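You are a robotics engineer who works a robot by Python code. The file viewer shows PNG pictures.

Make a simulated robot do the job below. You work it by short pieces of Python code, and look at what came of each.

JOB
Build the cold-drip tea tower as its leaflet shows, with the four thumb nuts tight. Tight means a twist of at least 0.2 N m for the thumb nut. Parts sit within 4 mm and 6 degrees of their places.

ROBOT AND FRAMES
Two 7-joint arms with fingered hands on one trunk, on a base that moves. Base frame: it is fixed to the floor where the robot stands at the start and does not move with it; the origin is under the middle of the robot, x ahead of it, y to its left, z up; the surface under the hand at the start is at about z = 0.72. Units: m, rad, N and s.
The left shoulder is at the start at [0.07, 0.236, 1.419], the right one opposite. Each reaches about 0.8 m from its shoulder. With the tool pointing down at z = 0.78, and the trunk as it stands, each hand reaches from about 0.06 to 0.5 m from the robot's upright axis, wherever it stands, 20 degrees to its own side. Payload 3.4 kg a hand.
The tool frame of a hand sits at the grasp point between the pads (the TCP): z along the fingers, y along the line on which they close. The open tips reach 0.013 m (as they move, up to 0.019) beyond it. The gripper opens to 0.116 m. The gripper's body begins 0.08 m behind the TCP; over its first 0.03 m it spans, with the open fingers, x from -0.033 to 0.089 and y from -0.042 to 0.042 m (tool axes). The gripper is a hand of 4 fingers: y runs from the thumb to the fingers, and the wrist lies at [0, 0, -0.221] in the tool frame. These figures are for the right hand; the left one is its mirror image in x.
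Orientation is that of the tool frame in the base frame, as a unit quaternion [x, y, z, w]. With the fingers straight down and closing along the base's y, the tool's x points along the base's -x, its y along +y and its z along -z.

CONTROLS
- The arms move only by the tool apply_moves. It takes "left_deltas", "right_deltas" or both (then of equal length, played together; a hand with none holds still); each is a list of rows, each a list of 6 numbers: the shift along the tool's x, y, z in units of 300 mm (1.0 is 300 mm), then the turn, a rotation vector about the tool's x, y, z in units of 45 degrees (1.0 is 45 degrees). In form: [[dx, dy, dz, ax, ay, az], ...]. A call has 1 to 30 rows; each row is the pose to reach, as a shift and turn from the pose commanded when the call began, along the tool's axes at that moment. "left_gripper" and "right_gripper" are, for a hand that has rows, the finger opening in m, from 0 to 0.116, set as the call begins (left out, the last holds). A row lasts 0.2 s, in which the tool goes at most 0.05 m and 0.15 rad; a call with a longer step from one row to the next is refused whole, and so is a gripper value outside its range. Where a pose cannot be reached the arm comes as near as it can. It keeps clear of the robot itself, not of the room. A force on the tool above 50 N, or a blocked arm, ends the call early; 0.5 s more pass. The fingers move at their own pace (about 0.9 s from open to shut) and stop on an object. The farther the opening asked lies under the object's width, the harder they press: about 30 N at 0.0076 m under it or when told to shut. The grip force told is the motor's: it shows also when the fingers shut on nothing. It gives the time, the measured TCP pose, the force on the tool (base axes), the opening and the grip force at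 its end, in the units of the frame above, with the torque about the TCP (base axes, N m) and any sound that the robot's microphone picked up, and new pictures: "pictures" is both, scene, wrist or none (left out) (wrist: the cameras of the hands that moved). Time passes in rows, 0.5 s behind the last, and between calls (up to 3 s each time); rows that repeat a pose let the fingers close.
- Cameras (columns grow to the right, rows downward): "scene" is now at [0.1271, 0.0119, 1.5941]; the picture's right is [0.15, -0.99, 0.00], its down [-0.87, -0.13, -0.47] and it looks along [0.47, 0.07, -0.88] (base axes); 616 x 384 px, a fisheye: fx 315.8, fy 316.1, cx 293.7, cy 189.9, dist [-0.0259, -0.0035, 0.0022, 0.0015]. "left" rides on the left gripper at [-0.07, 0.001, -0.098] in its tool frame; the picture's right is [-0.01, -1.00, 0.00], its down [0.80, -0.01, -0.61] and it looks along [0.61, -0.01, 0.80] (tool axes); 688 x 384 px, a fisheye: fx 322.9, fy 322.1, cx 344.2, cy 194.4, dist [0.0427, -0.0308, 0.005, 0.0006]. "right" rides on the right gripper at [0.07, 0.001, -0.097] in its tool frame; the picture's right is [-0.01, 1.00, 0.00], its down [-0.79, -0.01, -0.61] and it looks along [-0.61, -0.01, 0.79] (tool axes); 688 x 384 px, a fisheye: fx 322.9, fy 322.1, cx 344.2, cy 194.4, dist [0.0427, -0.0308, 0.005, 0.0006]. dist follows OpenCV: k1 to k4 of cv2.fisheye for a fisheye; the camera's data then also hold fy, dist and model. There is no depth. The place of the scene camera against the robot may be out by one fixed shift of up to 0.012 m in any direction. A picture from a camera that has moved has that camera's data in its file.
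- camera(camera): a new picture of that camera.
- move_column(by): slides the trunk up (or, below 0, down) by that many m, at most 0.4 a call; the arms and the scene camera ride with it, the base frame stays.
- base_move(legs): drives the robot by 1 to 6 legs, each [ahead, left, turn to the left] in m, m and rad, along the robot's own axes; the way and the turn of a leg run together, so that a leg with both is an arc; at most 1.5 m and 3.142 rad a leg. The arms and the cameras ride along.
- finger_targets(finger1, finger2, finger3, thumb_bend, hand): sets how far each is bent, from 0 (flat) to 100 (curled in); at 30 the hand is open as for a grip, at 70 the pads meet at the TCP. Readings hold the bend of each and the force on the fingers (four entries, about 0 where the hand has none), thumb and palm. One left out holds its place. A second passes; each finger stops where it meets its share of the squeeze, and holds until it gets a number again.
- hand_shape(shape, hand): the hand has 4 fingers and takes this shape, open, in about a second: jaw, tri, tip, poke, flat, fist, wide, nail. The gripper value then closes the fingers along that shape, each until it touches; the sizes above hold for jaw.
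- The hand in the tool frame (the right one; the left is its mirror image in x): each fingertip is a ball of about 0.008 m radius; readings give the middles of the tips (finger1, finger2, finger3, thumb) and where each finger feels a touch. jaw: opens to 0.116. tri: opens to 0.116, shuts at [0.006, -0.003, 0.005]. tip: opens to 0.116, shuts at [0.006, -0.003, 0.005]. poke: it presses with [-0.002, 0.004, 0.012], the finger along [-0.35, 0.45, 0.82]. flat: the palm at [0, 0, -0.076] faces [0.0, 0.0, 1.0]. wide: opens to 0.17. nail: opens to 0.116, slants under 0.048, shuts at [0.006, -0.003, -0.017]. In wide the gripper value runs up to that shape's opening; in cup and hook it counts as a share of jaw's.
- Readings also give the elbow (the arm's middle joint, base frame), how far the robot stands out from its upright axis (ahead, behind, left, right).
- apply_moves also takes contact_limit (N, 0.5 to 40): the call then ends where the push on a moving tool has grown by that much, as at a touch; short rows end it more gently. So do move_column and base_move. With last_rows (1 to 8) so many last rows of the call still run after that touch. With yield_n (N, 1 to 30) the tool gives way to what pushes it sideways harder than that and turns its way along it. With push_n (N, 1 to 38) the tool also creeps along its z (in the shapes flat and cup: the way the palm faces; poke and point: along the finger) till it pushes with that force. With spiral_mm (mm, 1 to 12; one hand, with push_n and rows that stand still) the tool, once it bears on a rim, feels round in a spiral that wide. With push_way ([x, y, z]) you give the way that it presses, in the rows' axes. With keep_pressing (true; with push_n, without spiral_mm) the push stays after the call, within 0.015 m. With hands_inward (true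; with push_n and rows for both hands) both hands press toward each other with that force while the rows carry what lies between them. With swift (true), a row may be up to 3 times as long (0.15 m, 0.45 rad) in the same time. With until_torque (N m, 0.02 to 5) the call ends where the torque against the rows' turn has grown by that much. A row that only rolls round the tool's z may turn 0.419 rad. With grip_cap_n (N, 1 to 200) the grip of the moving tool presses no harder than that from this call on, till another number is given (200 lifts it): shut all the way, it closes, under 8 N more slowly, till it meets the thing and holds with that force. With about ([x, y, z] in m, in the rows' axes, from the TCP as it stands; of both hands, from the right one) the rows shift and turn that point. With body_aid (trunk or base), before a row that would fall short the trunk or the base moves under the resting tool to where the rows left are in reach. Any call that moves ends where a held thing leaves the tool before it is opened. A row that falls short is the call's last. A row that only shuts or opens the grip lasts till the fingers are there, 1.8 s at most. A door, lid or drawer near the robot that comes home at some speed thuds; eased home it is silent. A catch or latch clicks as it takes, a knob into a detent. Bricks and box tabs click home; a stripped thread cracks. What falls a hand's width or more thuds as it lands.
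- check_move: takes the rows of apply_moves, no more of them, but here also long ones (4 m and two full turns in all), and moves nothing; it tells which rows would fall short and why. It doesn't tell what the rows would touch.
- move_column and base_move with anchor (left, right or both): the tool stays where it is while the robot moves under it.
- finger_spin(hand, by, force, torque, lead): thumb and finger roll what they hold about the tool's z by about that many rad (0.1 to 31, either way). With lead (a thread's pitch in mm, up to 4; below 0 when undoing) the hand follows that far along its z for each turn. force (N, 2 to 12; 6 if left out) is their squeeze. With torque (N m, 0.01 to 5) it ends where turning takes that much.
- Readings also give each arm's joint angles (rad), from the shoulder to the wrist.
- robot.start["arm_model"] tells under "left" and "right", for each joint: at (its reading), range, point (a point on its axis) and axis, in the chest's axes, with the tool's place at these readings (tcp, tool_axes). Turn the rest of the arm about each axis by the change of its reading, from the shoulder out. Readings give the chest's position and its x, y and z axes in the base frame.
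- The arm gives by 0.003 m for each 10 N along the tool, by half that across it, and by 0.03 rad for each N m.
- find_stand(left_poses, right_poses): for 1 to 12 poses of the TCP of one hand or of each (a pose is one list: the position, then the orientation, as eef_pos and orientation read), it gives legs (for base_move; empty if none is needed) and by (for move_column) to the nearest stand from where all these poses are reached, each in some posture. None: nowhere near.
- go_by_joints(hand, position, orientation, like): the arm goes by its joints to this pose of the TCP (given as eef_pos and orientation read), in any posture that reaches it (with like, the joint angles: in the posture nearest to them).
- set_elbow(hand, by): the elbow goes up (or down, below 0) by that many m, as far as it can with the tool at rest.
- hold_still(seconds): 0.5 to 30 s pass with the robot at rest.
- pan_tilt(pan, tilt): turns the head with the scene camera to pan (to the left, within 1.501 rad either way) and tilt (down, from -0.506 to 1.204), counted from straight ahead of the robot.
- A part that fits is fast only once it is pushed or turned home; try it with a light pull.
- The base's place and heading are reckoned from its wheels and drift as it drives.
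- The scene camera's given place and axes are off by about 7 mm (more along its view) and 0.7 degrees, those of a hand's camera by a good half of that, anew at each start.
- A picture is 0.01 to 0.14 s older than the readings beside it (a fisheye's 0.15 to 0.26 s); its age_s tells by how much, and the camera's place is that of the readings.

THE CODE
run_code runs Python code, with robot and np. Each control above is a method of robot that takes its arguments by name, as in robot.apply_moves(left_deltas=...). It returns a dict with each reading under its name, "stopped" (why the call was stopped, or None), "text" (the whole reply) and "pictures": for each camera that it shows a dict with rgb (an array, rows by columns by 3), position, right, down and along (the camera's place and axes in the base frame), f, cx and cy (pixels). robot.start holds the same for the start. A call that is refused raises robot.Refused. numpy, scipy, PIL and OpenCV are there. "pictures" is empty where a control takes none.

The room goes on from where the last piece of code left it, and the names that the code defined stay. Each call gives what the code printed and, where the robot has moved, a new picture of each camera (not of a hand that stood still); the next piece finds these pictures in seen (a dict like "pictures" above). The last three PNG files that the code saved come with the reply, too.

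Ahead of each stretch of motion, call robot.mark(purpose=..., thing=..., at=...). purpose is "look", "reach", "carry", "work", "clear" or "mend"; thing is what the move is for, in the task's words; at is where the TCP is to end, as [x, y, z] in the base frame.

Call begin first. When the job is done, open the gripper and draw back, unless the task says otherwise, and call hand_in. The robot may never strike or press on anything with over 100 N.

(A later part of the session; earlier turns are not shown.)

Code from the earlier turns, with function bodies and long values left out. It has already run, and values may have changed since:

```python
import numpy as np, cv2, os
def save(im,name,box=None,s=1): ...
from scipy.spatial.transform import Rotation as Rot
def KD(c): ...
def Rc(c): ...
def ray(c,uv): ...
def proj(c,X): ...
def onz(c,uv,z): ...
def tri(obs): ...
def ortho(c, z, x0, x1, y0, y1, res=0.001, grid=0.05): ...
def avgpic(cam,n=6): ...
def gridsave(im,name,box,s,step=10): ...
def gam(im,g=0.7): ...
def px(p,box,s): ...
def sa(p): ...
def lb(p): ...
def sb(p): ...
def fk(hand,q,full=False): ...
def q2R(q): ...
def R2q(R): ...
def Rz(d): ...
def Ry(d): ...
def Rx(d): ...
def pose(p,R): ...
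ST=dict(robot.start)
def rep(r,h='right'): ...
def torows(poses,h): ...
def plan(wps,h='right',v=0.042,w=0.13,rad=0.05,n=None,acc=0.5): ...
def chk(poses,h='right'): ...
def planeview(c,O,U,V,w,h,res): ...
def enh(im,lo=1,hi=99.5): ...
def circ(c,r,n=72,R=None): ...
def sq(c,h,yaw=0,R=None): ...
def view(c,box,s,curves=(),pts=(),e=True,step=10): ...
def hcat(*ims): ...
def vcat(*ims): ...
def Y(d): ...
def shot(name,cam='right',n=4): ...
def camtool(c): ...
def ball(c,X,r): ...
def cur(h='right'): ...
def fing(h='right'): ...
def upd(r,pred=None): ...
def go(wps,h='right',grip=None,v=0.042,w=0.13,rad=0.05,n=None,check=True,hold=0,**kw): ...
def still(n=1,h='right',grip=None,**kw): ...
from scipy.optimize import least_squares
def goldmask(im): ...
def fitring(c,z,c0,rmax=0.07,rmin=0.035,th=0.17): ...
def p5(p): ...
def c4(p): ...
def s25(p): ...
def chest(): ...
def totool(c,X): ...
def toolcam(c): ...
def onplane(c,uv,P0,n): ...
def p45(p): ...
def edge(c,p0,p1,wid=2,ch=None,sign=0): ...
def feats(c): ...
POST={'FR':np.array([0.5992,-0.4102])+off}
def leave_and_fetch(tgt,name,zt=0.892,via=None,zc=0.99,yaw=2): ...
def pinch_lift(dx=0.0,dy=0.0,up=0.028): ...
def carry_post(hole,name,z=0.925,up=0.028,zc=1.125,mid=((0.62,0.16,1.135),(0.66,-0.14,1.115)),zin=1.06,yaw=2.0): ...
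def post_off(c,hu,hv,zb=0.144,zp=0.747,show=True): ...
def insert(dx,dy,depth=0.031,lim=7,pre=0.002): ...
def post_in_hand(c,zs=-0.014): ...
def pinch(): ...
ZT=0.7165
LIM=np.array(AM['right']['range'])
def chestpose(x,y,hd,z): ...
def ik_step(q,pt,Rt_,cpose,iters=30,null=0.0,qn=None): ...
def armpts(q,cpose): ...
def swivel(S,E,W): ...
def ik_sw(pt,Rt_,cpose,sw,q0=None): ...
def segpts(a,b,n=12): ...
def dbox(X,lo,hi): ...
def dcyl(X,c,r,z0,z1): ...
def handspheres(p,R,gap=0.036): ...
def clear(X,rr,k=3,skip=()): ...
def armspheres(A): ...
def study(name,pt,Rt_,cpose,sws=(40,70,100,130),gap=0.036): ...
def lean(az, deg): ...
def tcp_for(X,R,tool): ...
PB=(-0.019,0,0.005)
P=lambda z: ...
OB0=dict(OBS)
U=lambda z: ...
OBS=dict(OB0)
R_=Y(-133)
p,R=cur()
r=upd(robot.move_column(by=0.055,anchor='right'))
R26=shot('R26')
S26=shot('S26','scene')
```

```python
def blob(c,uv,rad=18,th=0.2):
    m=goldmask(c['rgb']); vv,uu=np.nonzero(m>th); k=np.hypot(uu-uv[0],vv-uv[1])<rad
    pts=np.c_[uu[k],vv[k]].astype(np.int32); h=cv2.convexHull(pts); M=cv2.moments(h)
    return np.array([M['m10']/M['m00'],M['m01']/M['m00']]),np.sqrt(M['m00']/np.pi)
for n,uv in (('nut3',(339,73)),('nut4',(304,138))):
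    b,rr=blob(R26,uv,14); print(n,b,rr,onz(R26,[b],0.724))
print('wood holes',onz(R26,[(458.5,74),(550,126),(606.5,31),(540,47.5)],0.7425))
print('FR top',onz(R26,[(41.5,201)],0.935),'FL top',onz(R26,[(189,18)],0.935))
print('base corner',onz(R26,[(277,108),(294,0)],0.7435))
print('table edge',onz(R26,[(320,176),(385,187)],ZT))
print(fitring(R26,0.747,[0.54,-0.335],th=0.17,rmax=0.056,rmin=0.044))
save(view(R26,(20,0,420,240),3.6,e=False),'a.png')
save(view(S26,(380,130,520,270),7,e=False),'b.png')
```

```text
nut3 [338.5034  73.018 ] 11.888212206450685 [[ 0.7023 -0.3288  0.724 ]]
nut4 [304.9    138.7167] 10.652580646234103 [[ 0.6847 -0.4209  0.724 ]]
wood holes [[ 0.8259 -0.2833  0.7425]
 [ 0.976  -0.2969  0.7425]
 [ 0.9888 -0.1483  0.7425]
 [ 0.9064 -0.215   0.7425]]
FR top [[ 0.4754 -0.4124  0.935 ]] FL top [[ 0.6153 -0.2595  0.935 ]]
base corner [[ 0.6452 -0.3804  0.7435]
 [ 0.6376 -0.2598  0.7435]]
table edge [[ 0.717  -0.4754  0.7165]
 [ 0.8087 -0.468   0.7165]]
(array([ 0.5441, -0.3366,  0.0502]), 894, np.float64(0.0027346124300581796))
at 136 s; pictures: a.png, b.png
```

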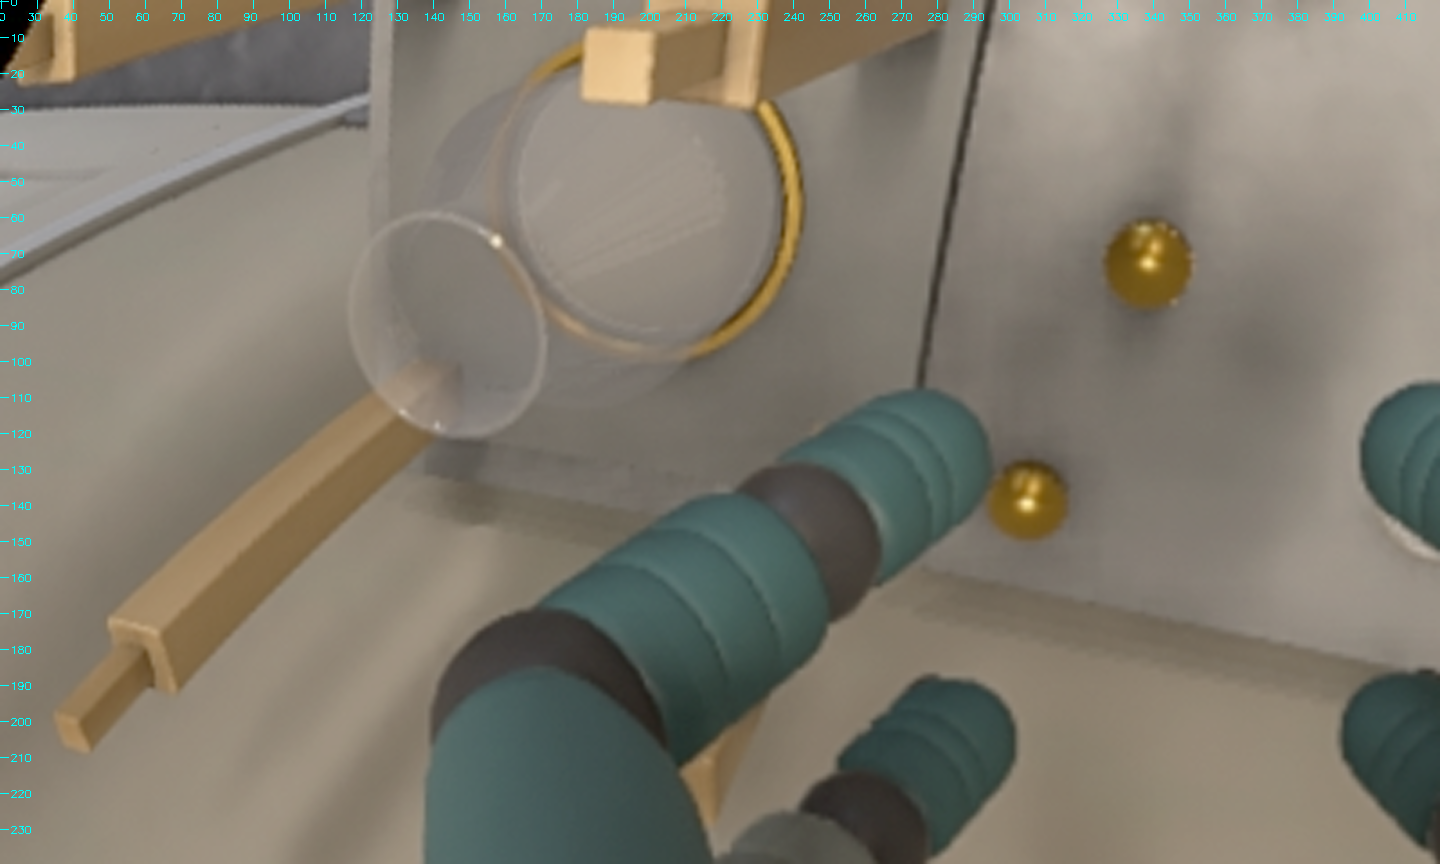

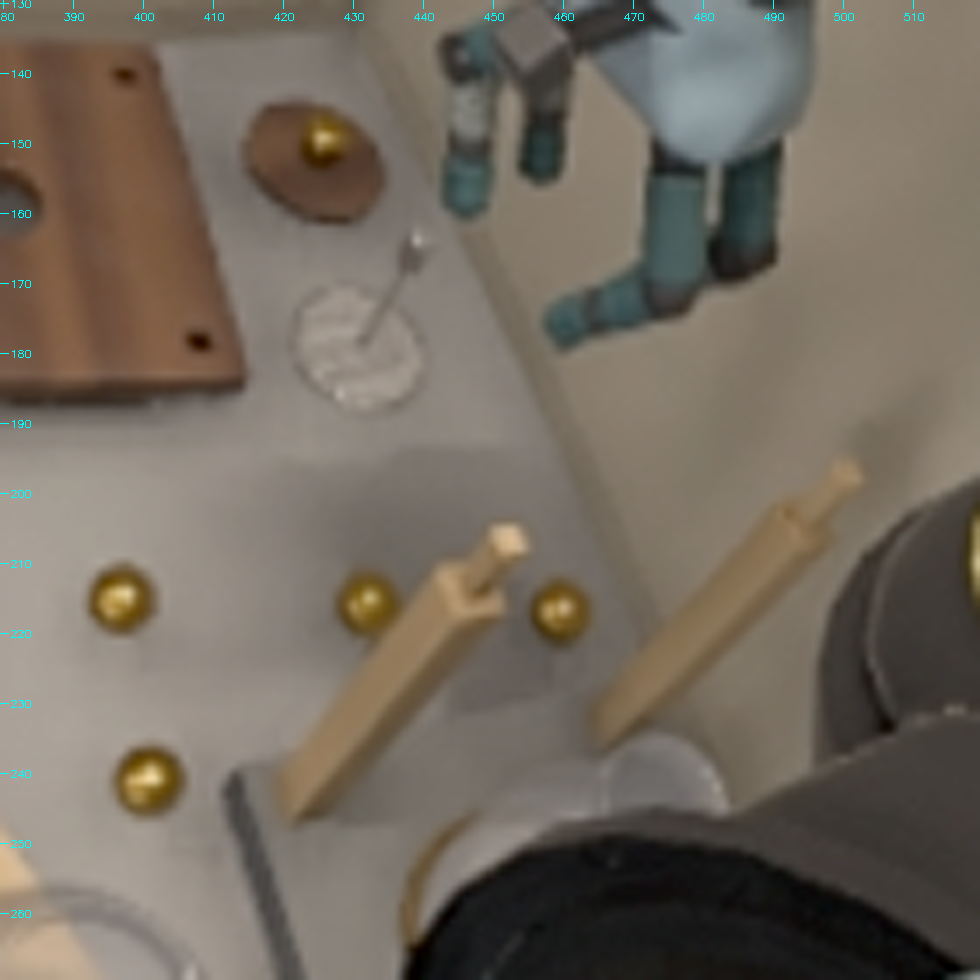

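```python
def cpose_now():
    cp,cR=chest(); return cp,cR
def elbow_for(S,W,sw):
    L1_,L2_=0.2745,0.3055; d=np.linalg.norm(W-S); a=(W-S)/d; d=min(d,L1_+L2_-1e-4)
    x=(d*d+L1_**2-L2_**2)/(2*d); h=np.sqrt(max(0,L1_**2-x*x))
    dn=np.array([0,0,-1.]); dn-=a*(dn@a); dn/=np.linalg.norm(dn); o=np.cross(dn,a)
    return S+a*x+h*(np.cos(np.radians(sw))*dn+np.sin(np.radians(sw))*o)
def pathcheck(poses,sws=(60,90,120,140),gap=0.038,skip=(),held=None,cpose=None):
    cp,cR=cpose or chest(); S=cp+cR@np.array([0.0669,-0.2366,0])
    XH=[handspheres(p,R,gap) for p,R in poses]
    print('hand:',clear(np.vstack([x for x,r in XH]),np.concatenate([r for x,r in XH]),4,skip))
    if held is not None:
        print('held:',clear(np.vstack([p+held[0]@R.T for p,R in poses]),np.concatenate([held[1]]*len(poses)),4,skip))
    for sw in sws:
        XS=[]
        for p,R in poses:
            W=p-0.221*R[:,2]; A=np.zeros((6,3));A[1]=S;A[5]=W;A[3]=elbow_for(S,W,sw); XS.append(armspheres(A))
        print(' arm',sw,clear(np.vstack([x for x,r in XS]),np.concatenate([r for x,r in XS]),3))
    ds=[np.linalg.norm(p-0.221*R[:,2]-S) for p,R in poses]; print(' d %.3f..%.3f'%(min(ds),max(ds)),len(poses),'rows',chk(poses) if cpose is None else '')
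def sw_now():
    A=armpts(ST['right_joint angles'],chest()); print('swivel %.0f'%swivel(A[1],A[3],A[5]),'d %.3f'%np.linalg.norm(A[5]-A[1]),'arm',clear(*armspheres(A)),ST['right_joint angles'])
Rn=Y(-133); t4=tcp_for((0.684,-0.420,0.726),Rn,PB); print(t4)
wps=[((0.712,-0.385,0.93),Rn),((t4[0],t4[1],0.84),Rn),((t4[0],t4[1],0.775),Rn)]
pathcheck(plan(wps))
r=go(wps,contact_limit=None) if False else go(wps,v=0.03); sw_now(); R27=shot('R27'); S27=shot('S27','scene')
save(view(S27,(380,100,540,270),6,e=False),'b.png')
```

```text
[ 0.697  -0.4061  0.731 ]
hand: wall 0.010 postFR 0.013 postFL 0.059 carafe 0.064
 arm 60 wall 0.028 postFR 0.043 postFL 0.095
 arm 90 wall 0.028 postFR 0.049 postFL 0.113
 arm 120 wall 0.028 postFR 0.054 postFL 0.122
 arm 140 wall 0.028 postFR 0.055 postFL 0.125
 d 0.390..0.530 14 rows every row is in reach
stopped None | p [ 0.6961 -0.4059  0.7754] rv [   0.1    0.  -132.9] F [-0.6, 0.4, -0.7] T [0.01, 0.02, -0.02] gap 0.0386 grip 0.3 elbow [0.5183, -0.3297, 1.2336] t 139.8
swivel 144 d 0.526 arm wall 0.027 postFR 0.052 postFL 0.127 [0.661, 1.443, -1.723, 1.066, 2.168, -0.63, 0.456]
at 140 s; pictures: scene, right, b.png
```

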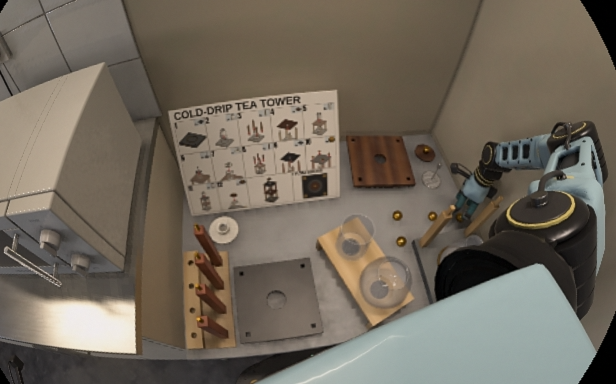

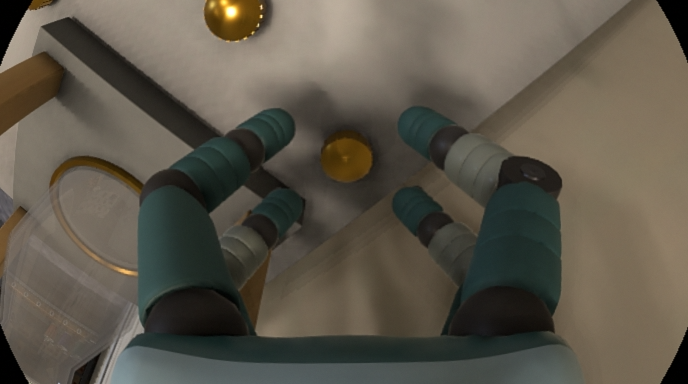

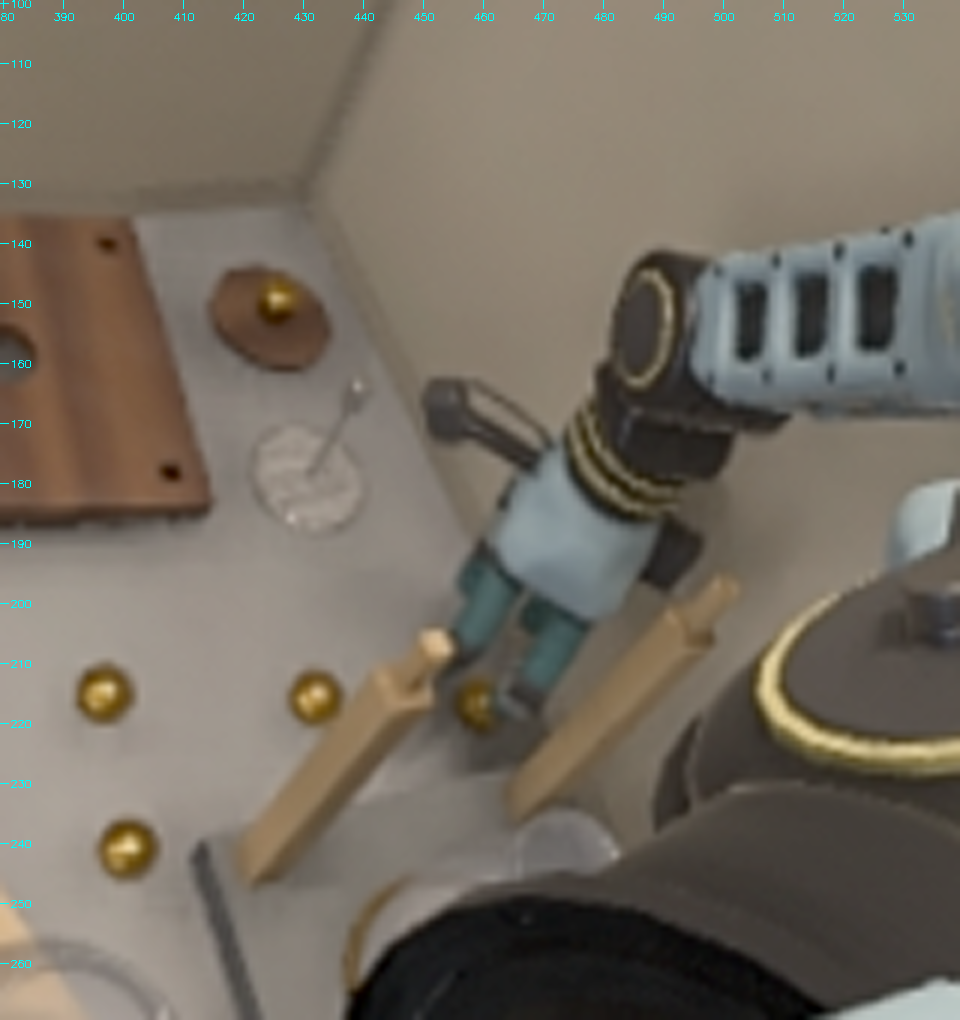

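```python
cv=[circ((0.684,-0.42,ZT),0.0135),circ((0.684,-0.42,ZT+0.012),0.0135)]
save(hcat(view(R27,(305,115,390,200),8,cv,e=True),view(R27,(190,0,280,60),8,e=True)),'a.png')
b,rr=blob(R27,(346,156),32); print(b,rr,onz(R27,[b],0.724), totool(R27,onz(R27,[b],0.724)))
```

```text
[346.3918 156.0352] 25.851336639386144 [[ 0.6849 -0.4185  0.724 ]] [[-0.0169  0.0005  0.0514]]
at 140 s; pictures: a.png
```

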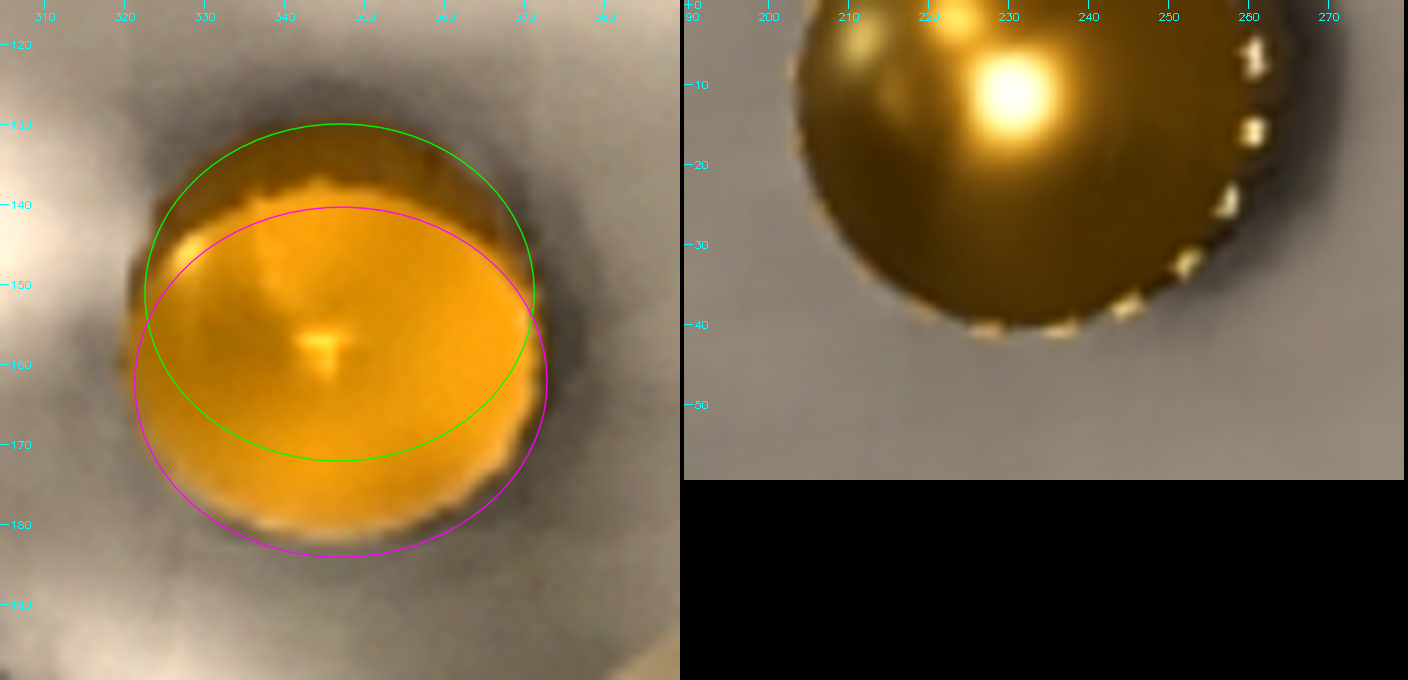

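```python
p,R=cur()
r=go([(p+[0,0,-0.035],R)],v=0.015)
r=go([((p[0],p[1],0.725),R)],v=0.003,contact_limit=2.5); sw_now(); fing()
R28=shot('R28')
save(view(R28,(270,150,430,260),8,e=False),'a.png')
```

```text
stopped None | p [ 0.696  -0.4056  0.7399] rv [   0.1    0.  -132.9] F [0.5, 0.3, -0.1] T [0.02, 0.01, 0.01] gap 0.0386 grip 0.0 elbow [0.525, -0.3112, 1.1972] t 141.3
stopped stopped in row 5 (right hand): the force on the tool changed by as much as was asked; the commanded pose now lies on the row's line, as far along as the tool got | p [ 0.6968 -0.4059  0.7338] rv [   0.3    0.1 -132.8] F [0.4, 0.4, 0.3] T [0.05, -0.02, -0.03] gap 0.0386 grip 0.0 elbow [0.5276, -0.3076, 1.1933] t 142.8
swivel 148 d 0.551 arm wall 0.027 postFR 0.027 postFL 0.101 [0.539, 1.264, -1.672, 0.831, 2.316, -0.618, 0.321]
{'right_finger_gap': 0.0386, 'right_shape': 'tri', 'right_bend': [57.0, 57.0, 57.0, 57.0], 'right_finger forces': [0.0, 0.0, 0.0, 0.0, 0.5, 0.0], 'right_fingertips': [[0.019, 0.0267, 0.0039], [-0.0193, 0.027, 0.0036], [-0.0183, -0.0274, 0.0037], [0.0183, -0.0267, 0.0053]], 'right_touch': [None, None, None, [0.0177, -0.0291, 0.0142]]}
at 143 s; pictures: scene, right, a.png
```

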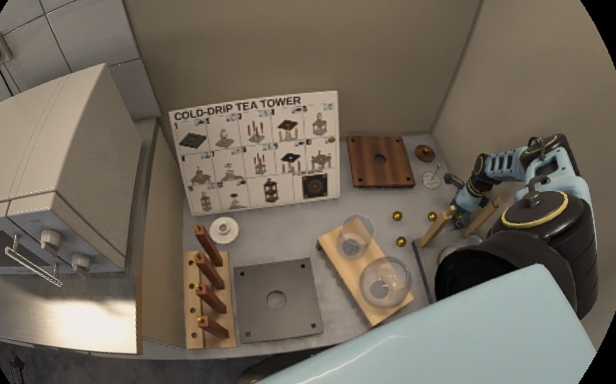

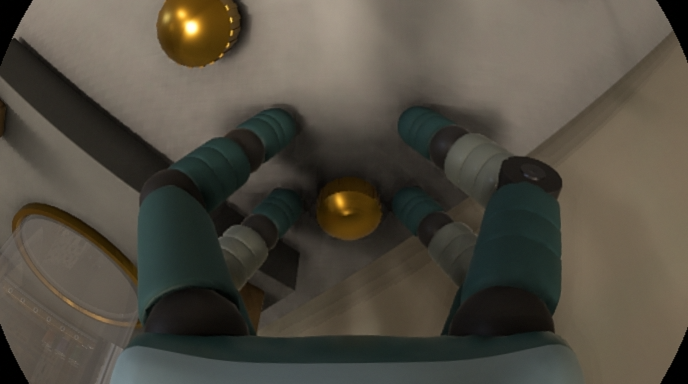

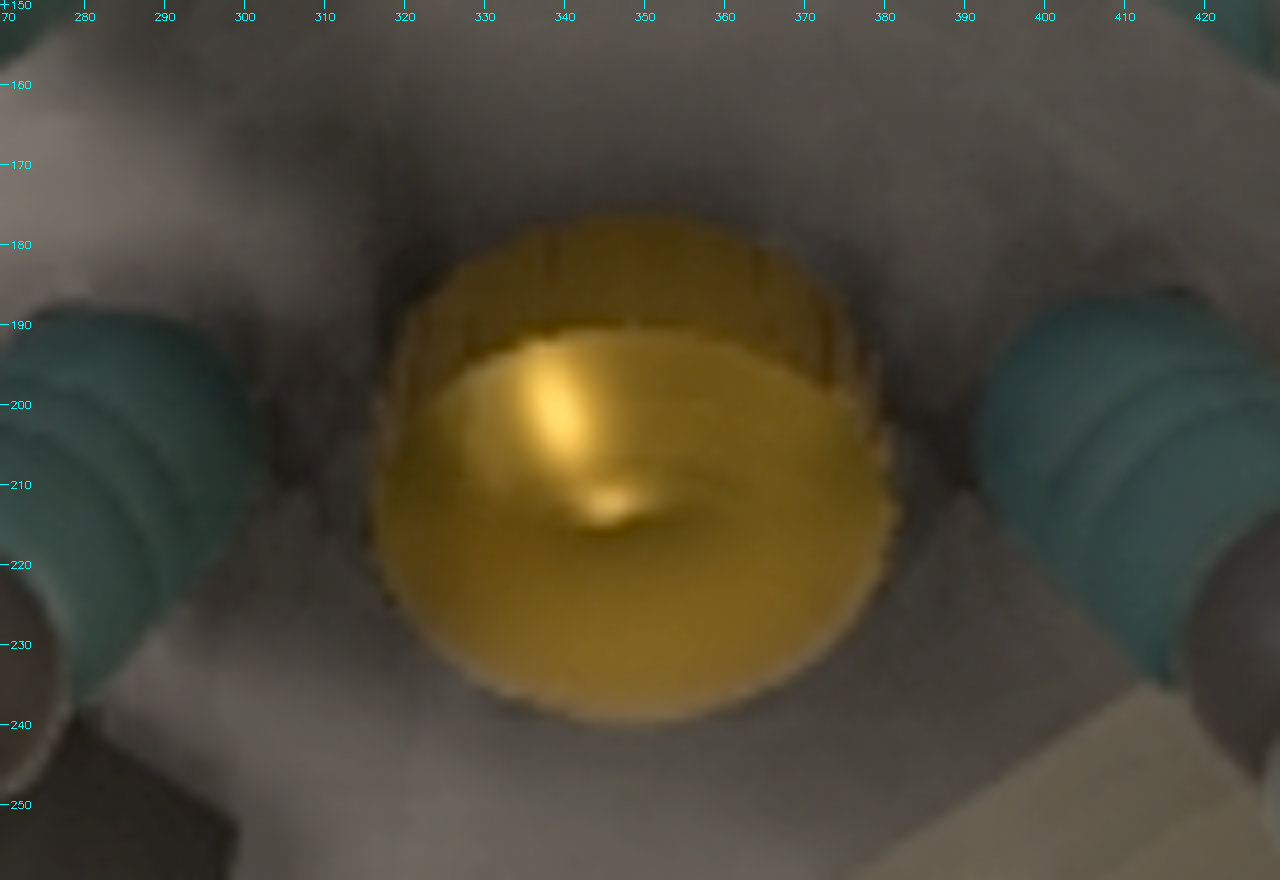

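```python
r=still(3,grip=0.018,push_n=4); fing(); R29=shot('R29')
robot.mark(purpose='carry',thing='thumb nut, out from behind the tower',at=[0.678,0.074,0.735])
p,R=cur()
r=go([(p+[0,0,0.025],R)],v=0.008); fing(); R30=shot('R30')
save(hcat(view(R29,(290,150,410,260),6,e=False),view(R30,(290,150,410,260),6,e=False)),'a.png')
```

```text
stopped None | p [ 0.6966 -0.4061  0.7334] rv [   0.1   -0.1 -132.8] F [-0.2, 0.5, 4.8] T [-0.1, 0.08, -0.01] gap 0.0202 grip 10.5 elbow [0.5292, -0.3062, 1.1866] t 144.9
{'right_finger_gap': 0.0202, 'right_shape': 'tri', 'right_bend': [73.0, 63.0, 63.0, 65.0], 'right_finger forces': [0.0, 11.2, 12.1, 0.0, 0.0, 0.1], 'right_fingertips': [[0.0184, 0.0033, -0.0014], [-0.0183, 0.018, 0.0039], [-0.0191, -0.0184, 0.0031], [0.0195, -0.01, 0.0012]], 'right_touch': [None, [-0.0182, 0.0135, 0.0039], [-0.0194, -0.014, 0.0039], None]}
stopped None | p [ 0.6952 -0.4059  0.7553] rv [   0.2   -0.1 -132.8] F [0.3, -0.2, -0.2] T [-0.01, -0.01, -0.01] gap 0.0205 grip 12.0 elbow [0.5229, -0.3198, 1.2158] t 146.7
{'right_finger_gap': 0.0205, 'right_shape': 'tri', 'right_bend': [73.0, 63.0, 63.0, 65.0], 'right_finger forces': [0.1, 8.7, 8.7, 0.0, 0.1, 0.0], 'right_fingertips': [[0.0187, 0.0046, -0.0006], [-0.0183, 0.018, 0.0039], [-0.019, -0.0192, 0.0037], [0.0195, -0.01, 0.0012]], 'right_touch': [None, [-0.0186, 0.0124, 0.0031], [-0.0187, -0.0131, 0.004], None]}
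at 147 s; pictures: scene, right, a.png
```

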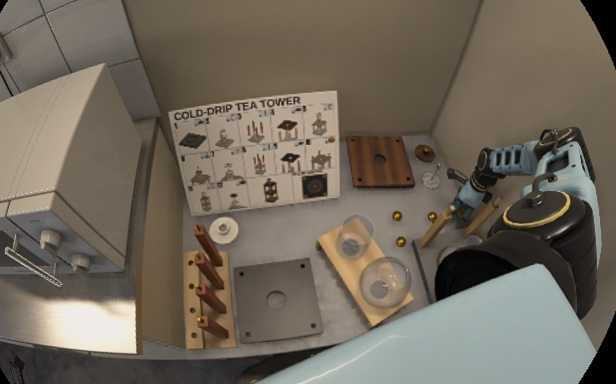

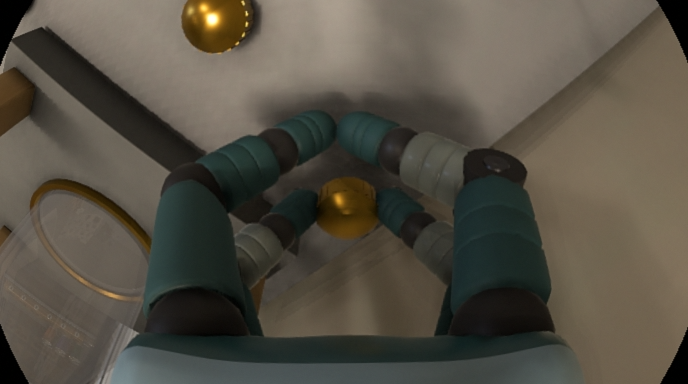

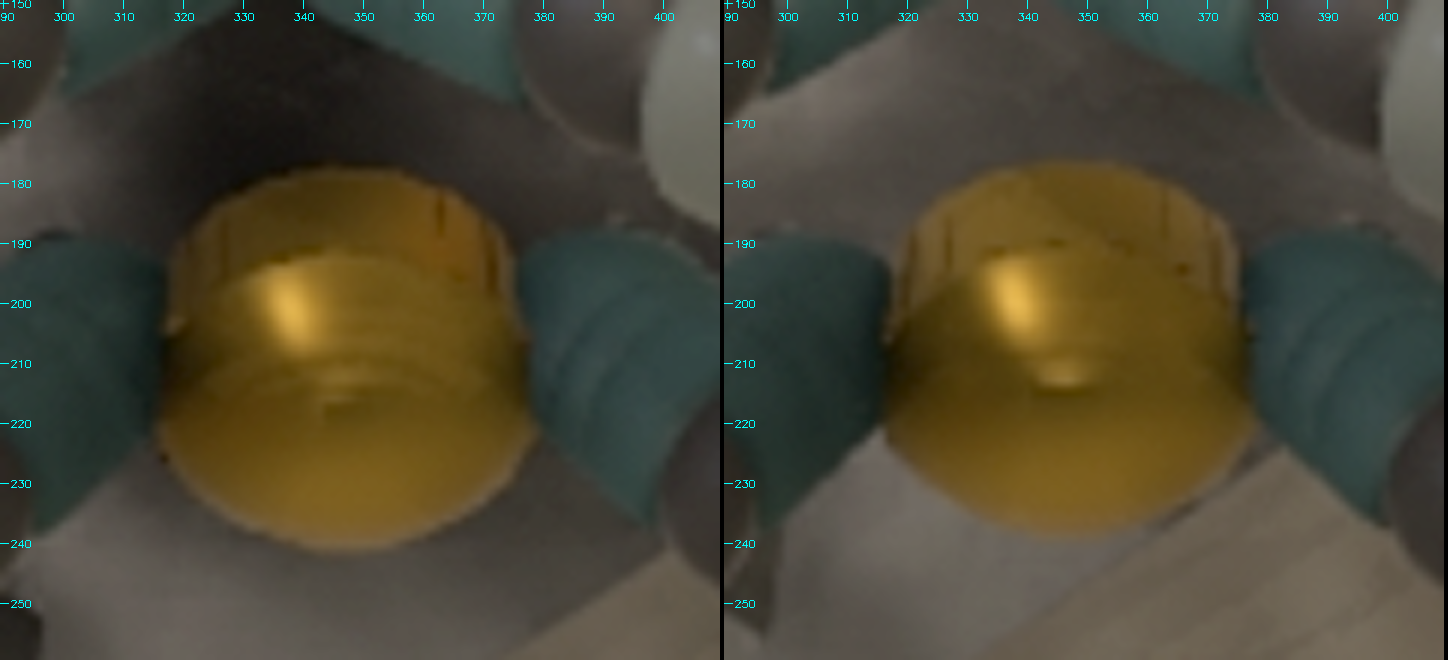

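```python
ZT=0.7195
_hs=handspheres
def handspheres(p,R,gap=0.036):
    X,rr=_hs(p,R,gap); return np.vstack([X,p+R@np.array([-0.045,0,-0.135])]),np.r_[rr,0.02]
OBS['rack']=lambda X:dbox((X-[0.568,-0.082,0])@Rz(23),[-0.125,-0.058,0.7],[0.125,0.058,0.778])
OBS['dark']=lambda X:dbox((X-[0.533,0.137,0])@Rz(-2),[-0.096,-0.096,0.7],[0.096,0.096,0.746])
OBS['white']=lambda X:dcyl(X,(0.738,0.25),0.041,0.7,0.75)
OBS['red']=lambda X:dbox(X,[0.445,0.258,0.7],[0.655,0.288,0.943])
Rp=Y(-90)
def park(y,x=0.678):
    p,R=cur(); t=tcp_for((x,y,0),Rp,PB)
    wps=[]
    if p[1]<-0.3: wps.append(((max(p[0]+0.035,0.735),p[1]+0.055,0.82),R))
    elif p[0]<0.7: wps.append(((0.70,p[1]+0.02,0.825),R))
    wps+=[((0.762,-0.14,0.835),Y(-105)),((0.745,0.02,0.83),Rp),((t[0],t[1],0.79),Rp),((t[0],t[1],0.742),Rp)]
    pathcheck(plan(wps,rad=0.06),sws=(90,140))
    return wps
wps=park(0.057)
r=go(wps,rad=0.06); sw_now()
p,R=cur(); r=go([((p[0],p[1],0.727),R)],v=0.003,contact_limit=2.5); R31=shot('R31')
```

```text
hand: dark 0.008 wall 0.020 rack 0.021 postFR 0.023
 arm 90 wall 0.038 postFR 0.046 chamber 0.096
 arm 140 wall 0.038 postFR 0.054 chamber 0.102
 d 0.440..0.531 17 rows every row is in reach
stopped None | p [0.681  0.0757 0.7436] rv [ -0.4  -0.1 -90. ] F [-0.9, 0.1, -0.5] T [0.02, 0.03, 0.0] gap 0.0195 grip 0.0 elbow [0.6026, -0.163, 1.1393] t 150.8
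swivel 89 d 0.468 arm chamber 0.097 bulb 0.130 red 0.146 [0.88, 0.675, -1.662, 1.461, 1.026, -1.028, 1.356]
stopped stopped in row 6 (right hand): the force on the tool changed by as much as was asked; the commanded pose now lies on the row's line, as far along as the tool got | p [0.681  0.077  0.7355] rv [ -0.3  -0.2 -90. ] F [-1.4, -0.1, 1.3] T [-0.01, 0.0, 0.02] gap 0.0193 grip 0.2 elbow [0.6019, -0.1607, 1.1347] t 152.4
at 152 s; pictures: scene, right
```

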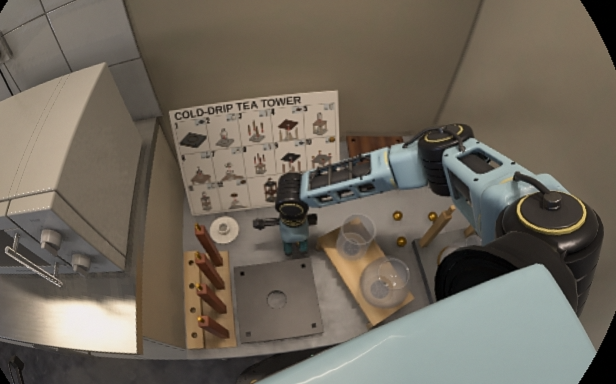

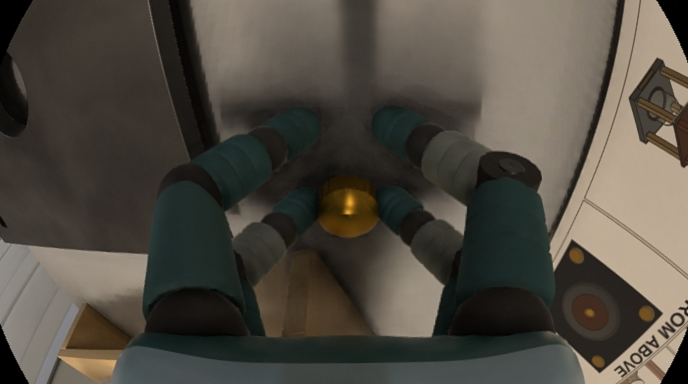

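```python
fing()
NUTP=[tcp_for(cur()[0],cur()[1],-np.array(PB))[:2]]
def fetch_nut(xy,yaw):
    p,R=cur()
    robot.mark(purpose='clear',thing='parked thumb nut',at=[float(p[0]),float(p[1]),0.79])
    still(1,grip=0.04)
    p,R=cur(); Rn=Y(yaw); t=tcp_for((*xy,0),Rn,PB)
    robot.mark(purpose='reach',thing='thumb nut behind the tower',at=[float(t[0]),float(t[1]),0.734])
    wps=[((p[0],p[1],0.79),R),((0.745,0.02,0.83),R),((0.762,-0.14,0.835),Y(-105))]
    if t[0]<0.69: wps.append(((0.70,t[1]+0.01,0.825),Rn))
    wps+=[((t[0],t[1],0.80),Rn),((t[0],t[1],0.745),Rn)]
    pathcheck(plan(wps,rad=0.06),sws=(90,140))
    return wps
def nut_seen(c,uv=(347,195),rad=48):
    b,rr=blob(c,uv,rad); X=onz(c,[b],ZT+0.0045); tl=totool(c,X)[0]; print('nut px',b,rr,'tool',tl); return tl
for c in (R27,R28): nut_seen(c,(347,156) if c is R27 else (347,207),40)
wps=fetch_nut((0.7022,-0.3278),-133)
r=go(wps,rad=0.06); sw_now(); R32=shot('R32'); tl=nut_seen(R32)
```

```text
{'right_finger_gap': 0.0193, 'right_shape': 'tri', 'right_bend': [64.0, 63.0, 63.0, 63.0], 'right_finger forces': [0.0, 9.2, 9.9, 0.1, 0.0, 0.1], 'right_fingertips': [[0.0189, 0.017, 0.0048], [-0.0195, 0.0197, 0.0047], [-0.0186, -0.0184, 0.0056], [0.0188, -0.0164, 0.0038]], 'right_touch': [None, [-0.0187, 0.0127, 0.0054], [-0.0191, -0.0137, 0.0046], None]}
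nut px [346.3918 156.0352] 25.851336639386144 tool [-0.0169  0.0005  0.0514]
nut px [348.446  208.0167] 32.29708186546088 tool [-0.0195  0.0019  0.0097]
stopped None | p [0.681  0.0769 0.7354] rv [ -0.3  -0.1 -90. ] F [-0.9, -0.6, -0.2] T [0.02, 0.01, 0.02] gap 0.0403 grip 0.1 elbow [0.6019, -0.1607, 1.1347] t 153.7
hand: dark 0.016 rack 0.025 chamber 0.033 postFL 0.036
 arm 90 postFL 0.048 postFR 0.076 wall 0.099
 arm 140 postFL 0.064 postFR 0.089 wall 0.109
 d 0.440..0.512 15 rows every row is in reach
stopped None | p [ 0.7145 -0.3159  0.7415] rv [   0.2    0.4 -133.4] F [0.5, -0.7, 0.0] T [-0.02, -0.02, -0.01] gap 0.0404 grip 0.0 elbow [0.5365, -0.3098, 1.2102] t 157.3
swivel 135 d 0.514 arm postFL 0.062 postFR 0.081 wall 0.114 [0.675, 1.311, -1.676, 1.159, 1.84, -0.595, 0.857]
nut px [342.9998 191.5237] 31.127725479762553 tool [-0.0155 -0.0018  0.0174]
at 157 s; pictures: scene, right
```

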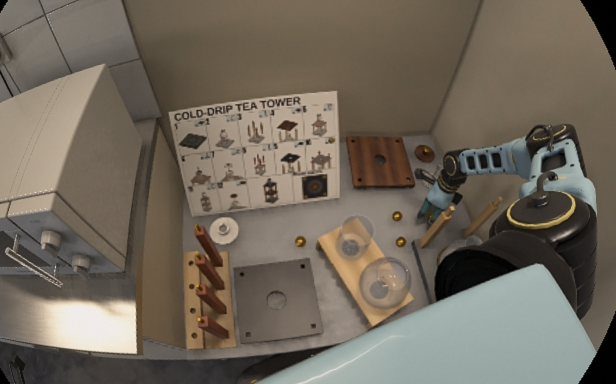

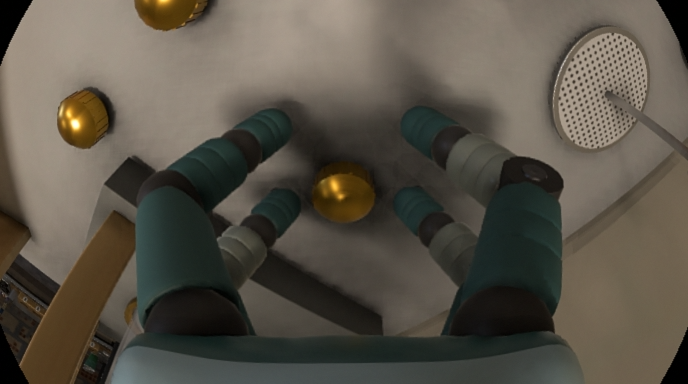

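```python
def grab_nut(tl,zt=0.727):
    p,R=cur(); d=R@np.array([tl[0]+0.0188,tl[1]-0.0006,0])
    r=go([((p[0]+d[0],p[1]+d[1],p[2]-0.003),R),((p[0]+d[0],p[1]+d[1],zt),R)],v=0.004,rad=0.002,contact_limit=2.5)
    r=still(3,grip=0.014,push_n=4); ff=ST['right_finger forces']; print(ff,ST['right_touch']); assert ff[1]>6 and ff[2]>6
def park_nut(y):
    robot.mark(purpose='carry',thing='thumb nut, out from behind the tower',at=[0.678,y+0.019,0.735])
    wps=park(y); p,R=cur(); wps=[(p+[0,0,0.03],R)]+wps
    r=go(wps,rad=[0.012]+[0.06]*(len(wps)-2)); print(ST['right_finger forces'])
    p,R=cur(); r=go([((p[0],p[1],0.727),R)],v=0.003,contact_limit=2.5)
    NUTP.append(tcp_for(cur()[0],cur()[1],-np.array(PB))[:2]); print(NUTP)
grab_nut(tl); R33=shot('R33'); nut_seen(R33,(347,207),40)
for n,uv in (('nut1',(82,118)),): b,rr=blob(R32,uv,36); print(n,b,onz(R32,[b],0.724))
print('filter',onz(R32,[(601,88)],ZT+0.003))
park_nut(0.094); R34=shot('R34')
```

```text
stopped stopped in row 6 (right hand): the force on the tool changed by as much as was asked; the commanded pose now lies on the row's line, as far along as the tool got | p [ 0.714  -0.3118  0.7329] rv [   0.1    0.3 -133.3] F [-0.2, -0.1, 0.5] T [0.02, -0.02, 0.02] gap 0.0404 grip 0.1 elbow [0.5384, -0.3072, 1.2034] t 159.1
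stopped None | p [ 0.7136 -0.3112  0.7337] rv [   0.2    0.3 -133.3] F [0.2, -0.5, 10.8] T [-0.02, 0.04, -0.02] gap 0.0136 grip 0.0 elbow [0.5369, -0.3028, 1.2028] t 161.2
[1.5, 2.8, 2.9, 0.0, 3.5, 0.0] [[0.0167, 0.0159, 0.0143], [-0.0204, 0.0136, 0.0128], [-0.0197, -0.015, 0.0143], [0.0183, -0.0155, 0.0138]]
Traceback (most recent call last):
  File "code57", line 12, in <module>
    grab_nut(tl); R33=shot('R33'); nut_seen(R33,(347,207),40)
    ~~~~~~~~^^^^
  File "code57", line 5, in grab_nut
    r=still(3,grip=0.014,push_n=4); ff=ST['right_finger forces']; print(ff,ST['right_touch']); assert ff[1]>6 and ff[2]>6
                                                                                                      ^^^^^^^^^^^^^^^^^^^
AssertionError
at 161 s; pictures: scene, right
```

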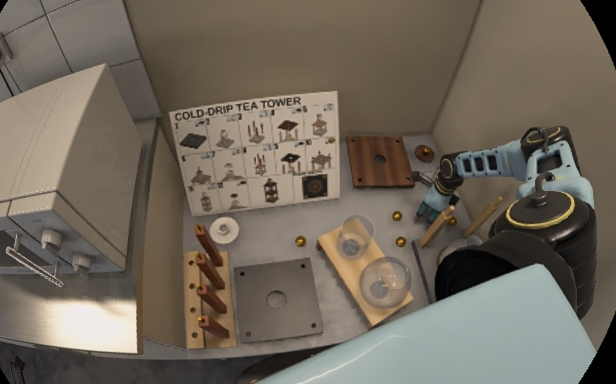

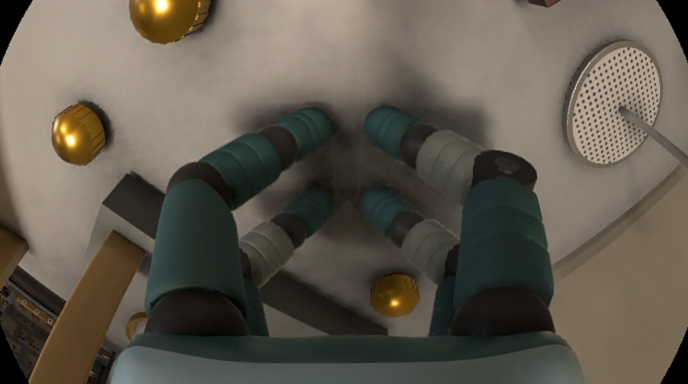

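```python
R33=shot('R33'); S33=shot('S33','scene'); fing()
b,rr=blob(R33,(395,296),32); print(b,rr,onz(R33,[b],0.724))
for n,uv,rd in (('nut1',(78,134),40),): b,rr=blob(R33,uv,rd); print(n,b,onz(R33,[b],0.724))
print('plate corner bottom',onz(R33,[(388,329),(131,172)],ZT))
save(hcat(view(R33,(340,250,450,340),8,e=False),view(S33,(390,190,480,260),7,e=False)),'a.png')
save(hcat(view(R32,(290,150,410,260),6,e=False),view(R28,(290,150,410,260),6,e=False)),'b.png')
```

```text
{'right_finger_gap': 0.0136, 'right_shape': 'tri', 'right_bend': [65.0, 66.0, 66.0, 65.0], 'right_finger forces': [1.5, 2.8, 2.9, 0.0, 3.5, 0.0], 'right_fingertips': [[0.0197, 0.0155, 0.0041], [-0.0186, 0.0133, 0.0045], [-0.0187, -0.0138, 0.0039], [0.0192, -0.0138, 0.0044]], 'right_touch': [[0.0167, 0.0159, 0.0143], [-0.0204, 0.0136, 0.0128], [-0.0197, -0.015, 0.0143], [0.0183, -0.0155, 0.0138]]}
[394.4893 294.6   ] 23.176452121391375 [[ 0.675  -0.3921  0.724 ]]
nut1 [ 78.1829 134.0215] [[ 0.64  -0.209  0.724]]
plate corner bottom [[ 0.6421 -0.4286  0.7195]
 [ 0.6377 -0.2415  0.7195]]
at 161 s; pictures: a.png, b.png
```

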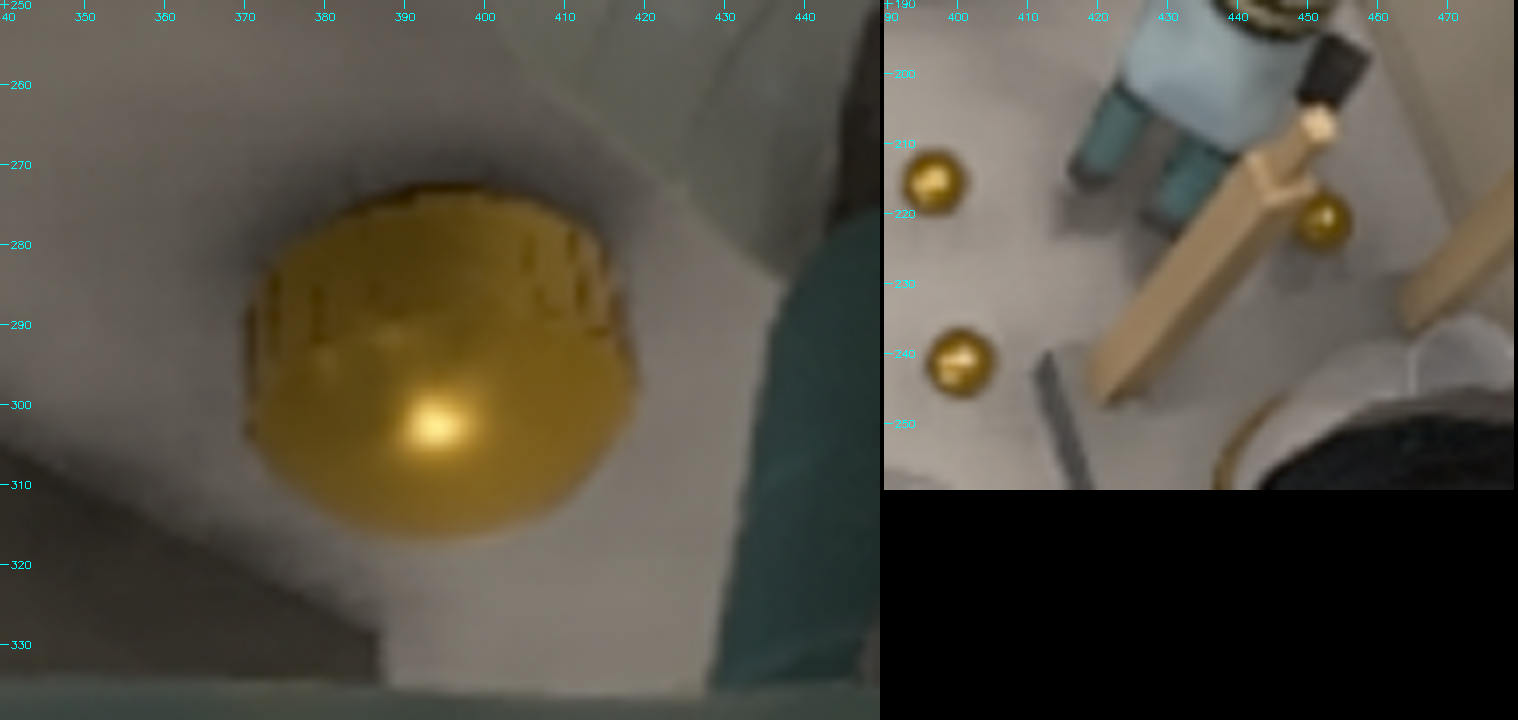

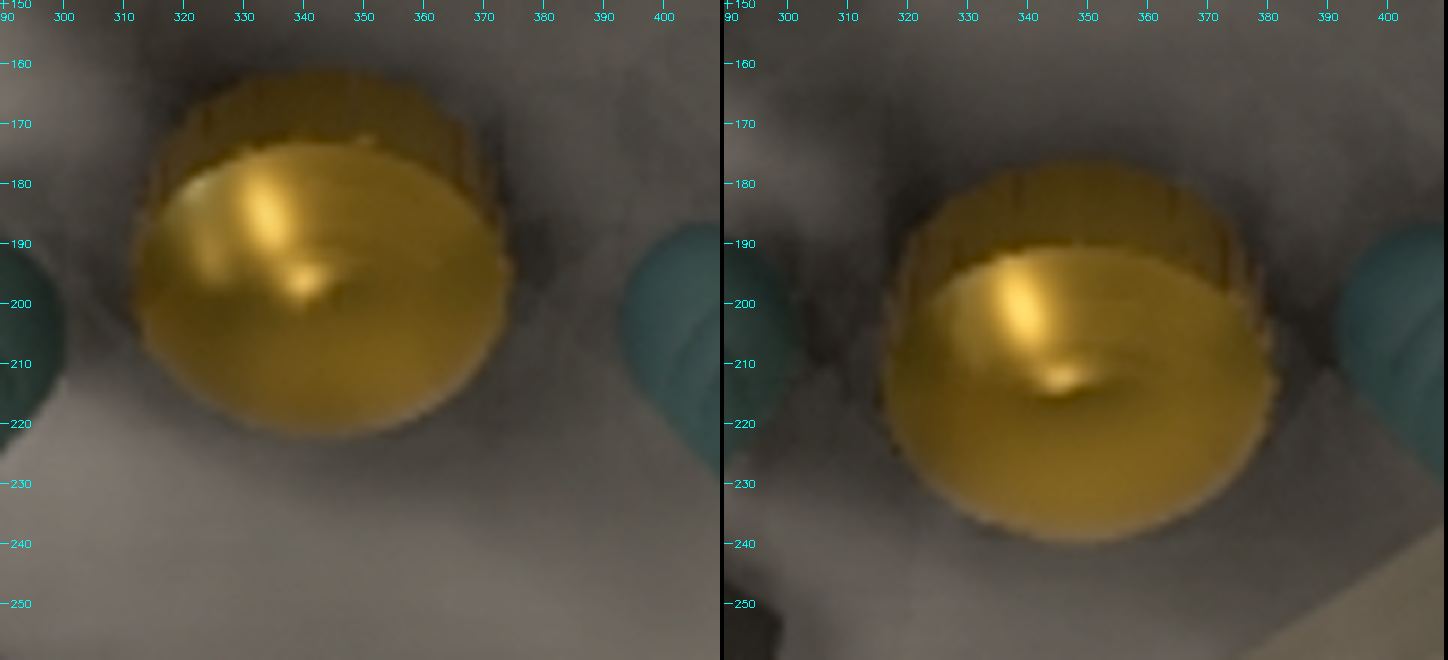

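```python
c=S27; pts=[(380+660/6,100+517/6),(380+703/6,100+545/6),(380+672/6,100+590/6),(380+640/6,100+570/6)]
print('connector',totool(c,onplane(c,pts,c['tcp'],c['Rt'][:,1])))
print('camera',totool(c,onplane(c,[(380+425/6,100+385/6),(380+430/6,100+435/6),(380+465/6,100+380/6)],c['tcp'],c['Rt'][:,1])))
robot.mark(purpose='mend',thing='thumb nut that slipped',at=[0.692,-0.40,0.72])
p,R=cur()
wps=[(p+[0,0,0.03],R),((0.725,-0.34,0.80),Y(-190))]
pathcheck(plan(wps),sws=(130,))
r=go(wps)
r=upd(robot.hand_shape(shape='nail',hand='right'),cur()); fing()
Rn=Y(-205); t=tcp_for((0.675,-0.392,0),Rn,PB)
r=go([((t[0]+0.008,t[1]+0.006,0.785),Rn)],grip=0.038,n=5,grip_cap_n=5); fing(); R34=shot('R34'); S34=shot('S34','scene'); sw_now()
save(view(S34,(380,100,540,270),6,e=False),'b.png')
```

```text
connector [[-0.0312  0.     -0.1209]
 [-0.0549  0.     -0.121 ]
 [-0.058   0.     -0.0873]
 [-0.04    0.     -0.0868]]
camera [[ 0.089   0.     -0.1133]
 [ 0.0752 -0.     -0.0885]
 [ 0.0753  0.     -0.1281]]
hand: postFL 0.035 postFR 0.056 filter 0.058 wall 0.072
 arm 130 postFL 0.063 postFR 0.089 wall 0.094
 d 0.500..0.510 11 rows every row is in reach
stopped None | p [ 0.7252 -0.3397  0.795 ] rv [  0.2  -0.2 170.2] F [-0.2, 0.9, -0.7] T [-0.01, -0.03, 0.01] gap 0.014 grip 0.1 elbow [0.5198, -0.3285, 1.2445] t 164.0
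{'right_finger_gap': 0.1156, 'right_shape': 'nail', 'right_bend': [31.0, 31.0, 31.0, 30.0], 'right_finger forces': [0.1, 0.0, 0.0, 0.1, 0.0, 0.0], 'right_fingertips': [[0.0197, 0.0641, 0.0057], [-0.0192, 0.0644, 0.0046], [-0.0194, -0.0638, 0.0059], [0.018, -0.065, 0.0053]], 'right_touch': [[0.0167, 0.0159, 0.0143], [-0.0204, 0.0136, 0.0128], [-0.0197, -0.015, 0.0143], [0.0183, -0.0155, 0.0138]]}
stopped None | p [ 0.7002 -0.3943  0.7855] rv [  0.1   0.  154.9] F [0.7, -0.2, -0.1] T [0.01, -0.01, 0.01] gap 0.0407 grip 2.8 elbow [0.5132, -0.331, 1.2409] t 166.4
{'right_finger_gap': 0.0407, 'right_shape': 'nail', 'right_bend': [60.0, 60.0, 60.0, 48.0], 'right_finger forces': [0.0, 0.0, 0.0, 0.0, 0.0, 0.0], 'right_fingertips': [[0.019, 0.026, -0.0154], [-0.019, 0.0266, -0.0163], [-0.0191, -0.0263, -0.0146], [0.0186, -0.0263, -0.017]], 'right_touch': [[0.0167, 0.0159, 0.0143], [-0.0204, 0.0136, 0.0128], [-0.0197, -0.015, 0.0143], [0.0183, -0.0155, 0.0138]]}
swivel 141 d 0.519 arm wall 0.038 postFR 0.062 postFL 0.125 [0.614, 1.464, -1.625, 1.124, 2.065, -0.649, 1.808]
at 166 s; pictures: scene, right, b.png
```

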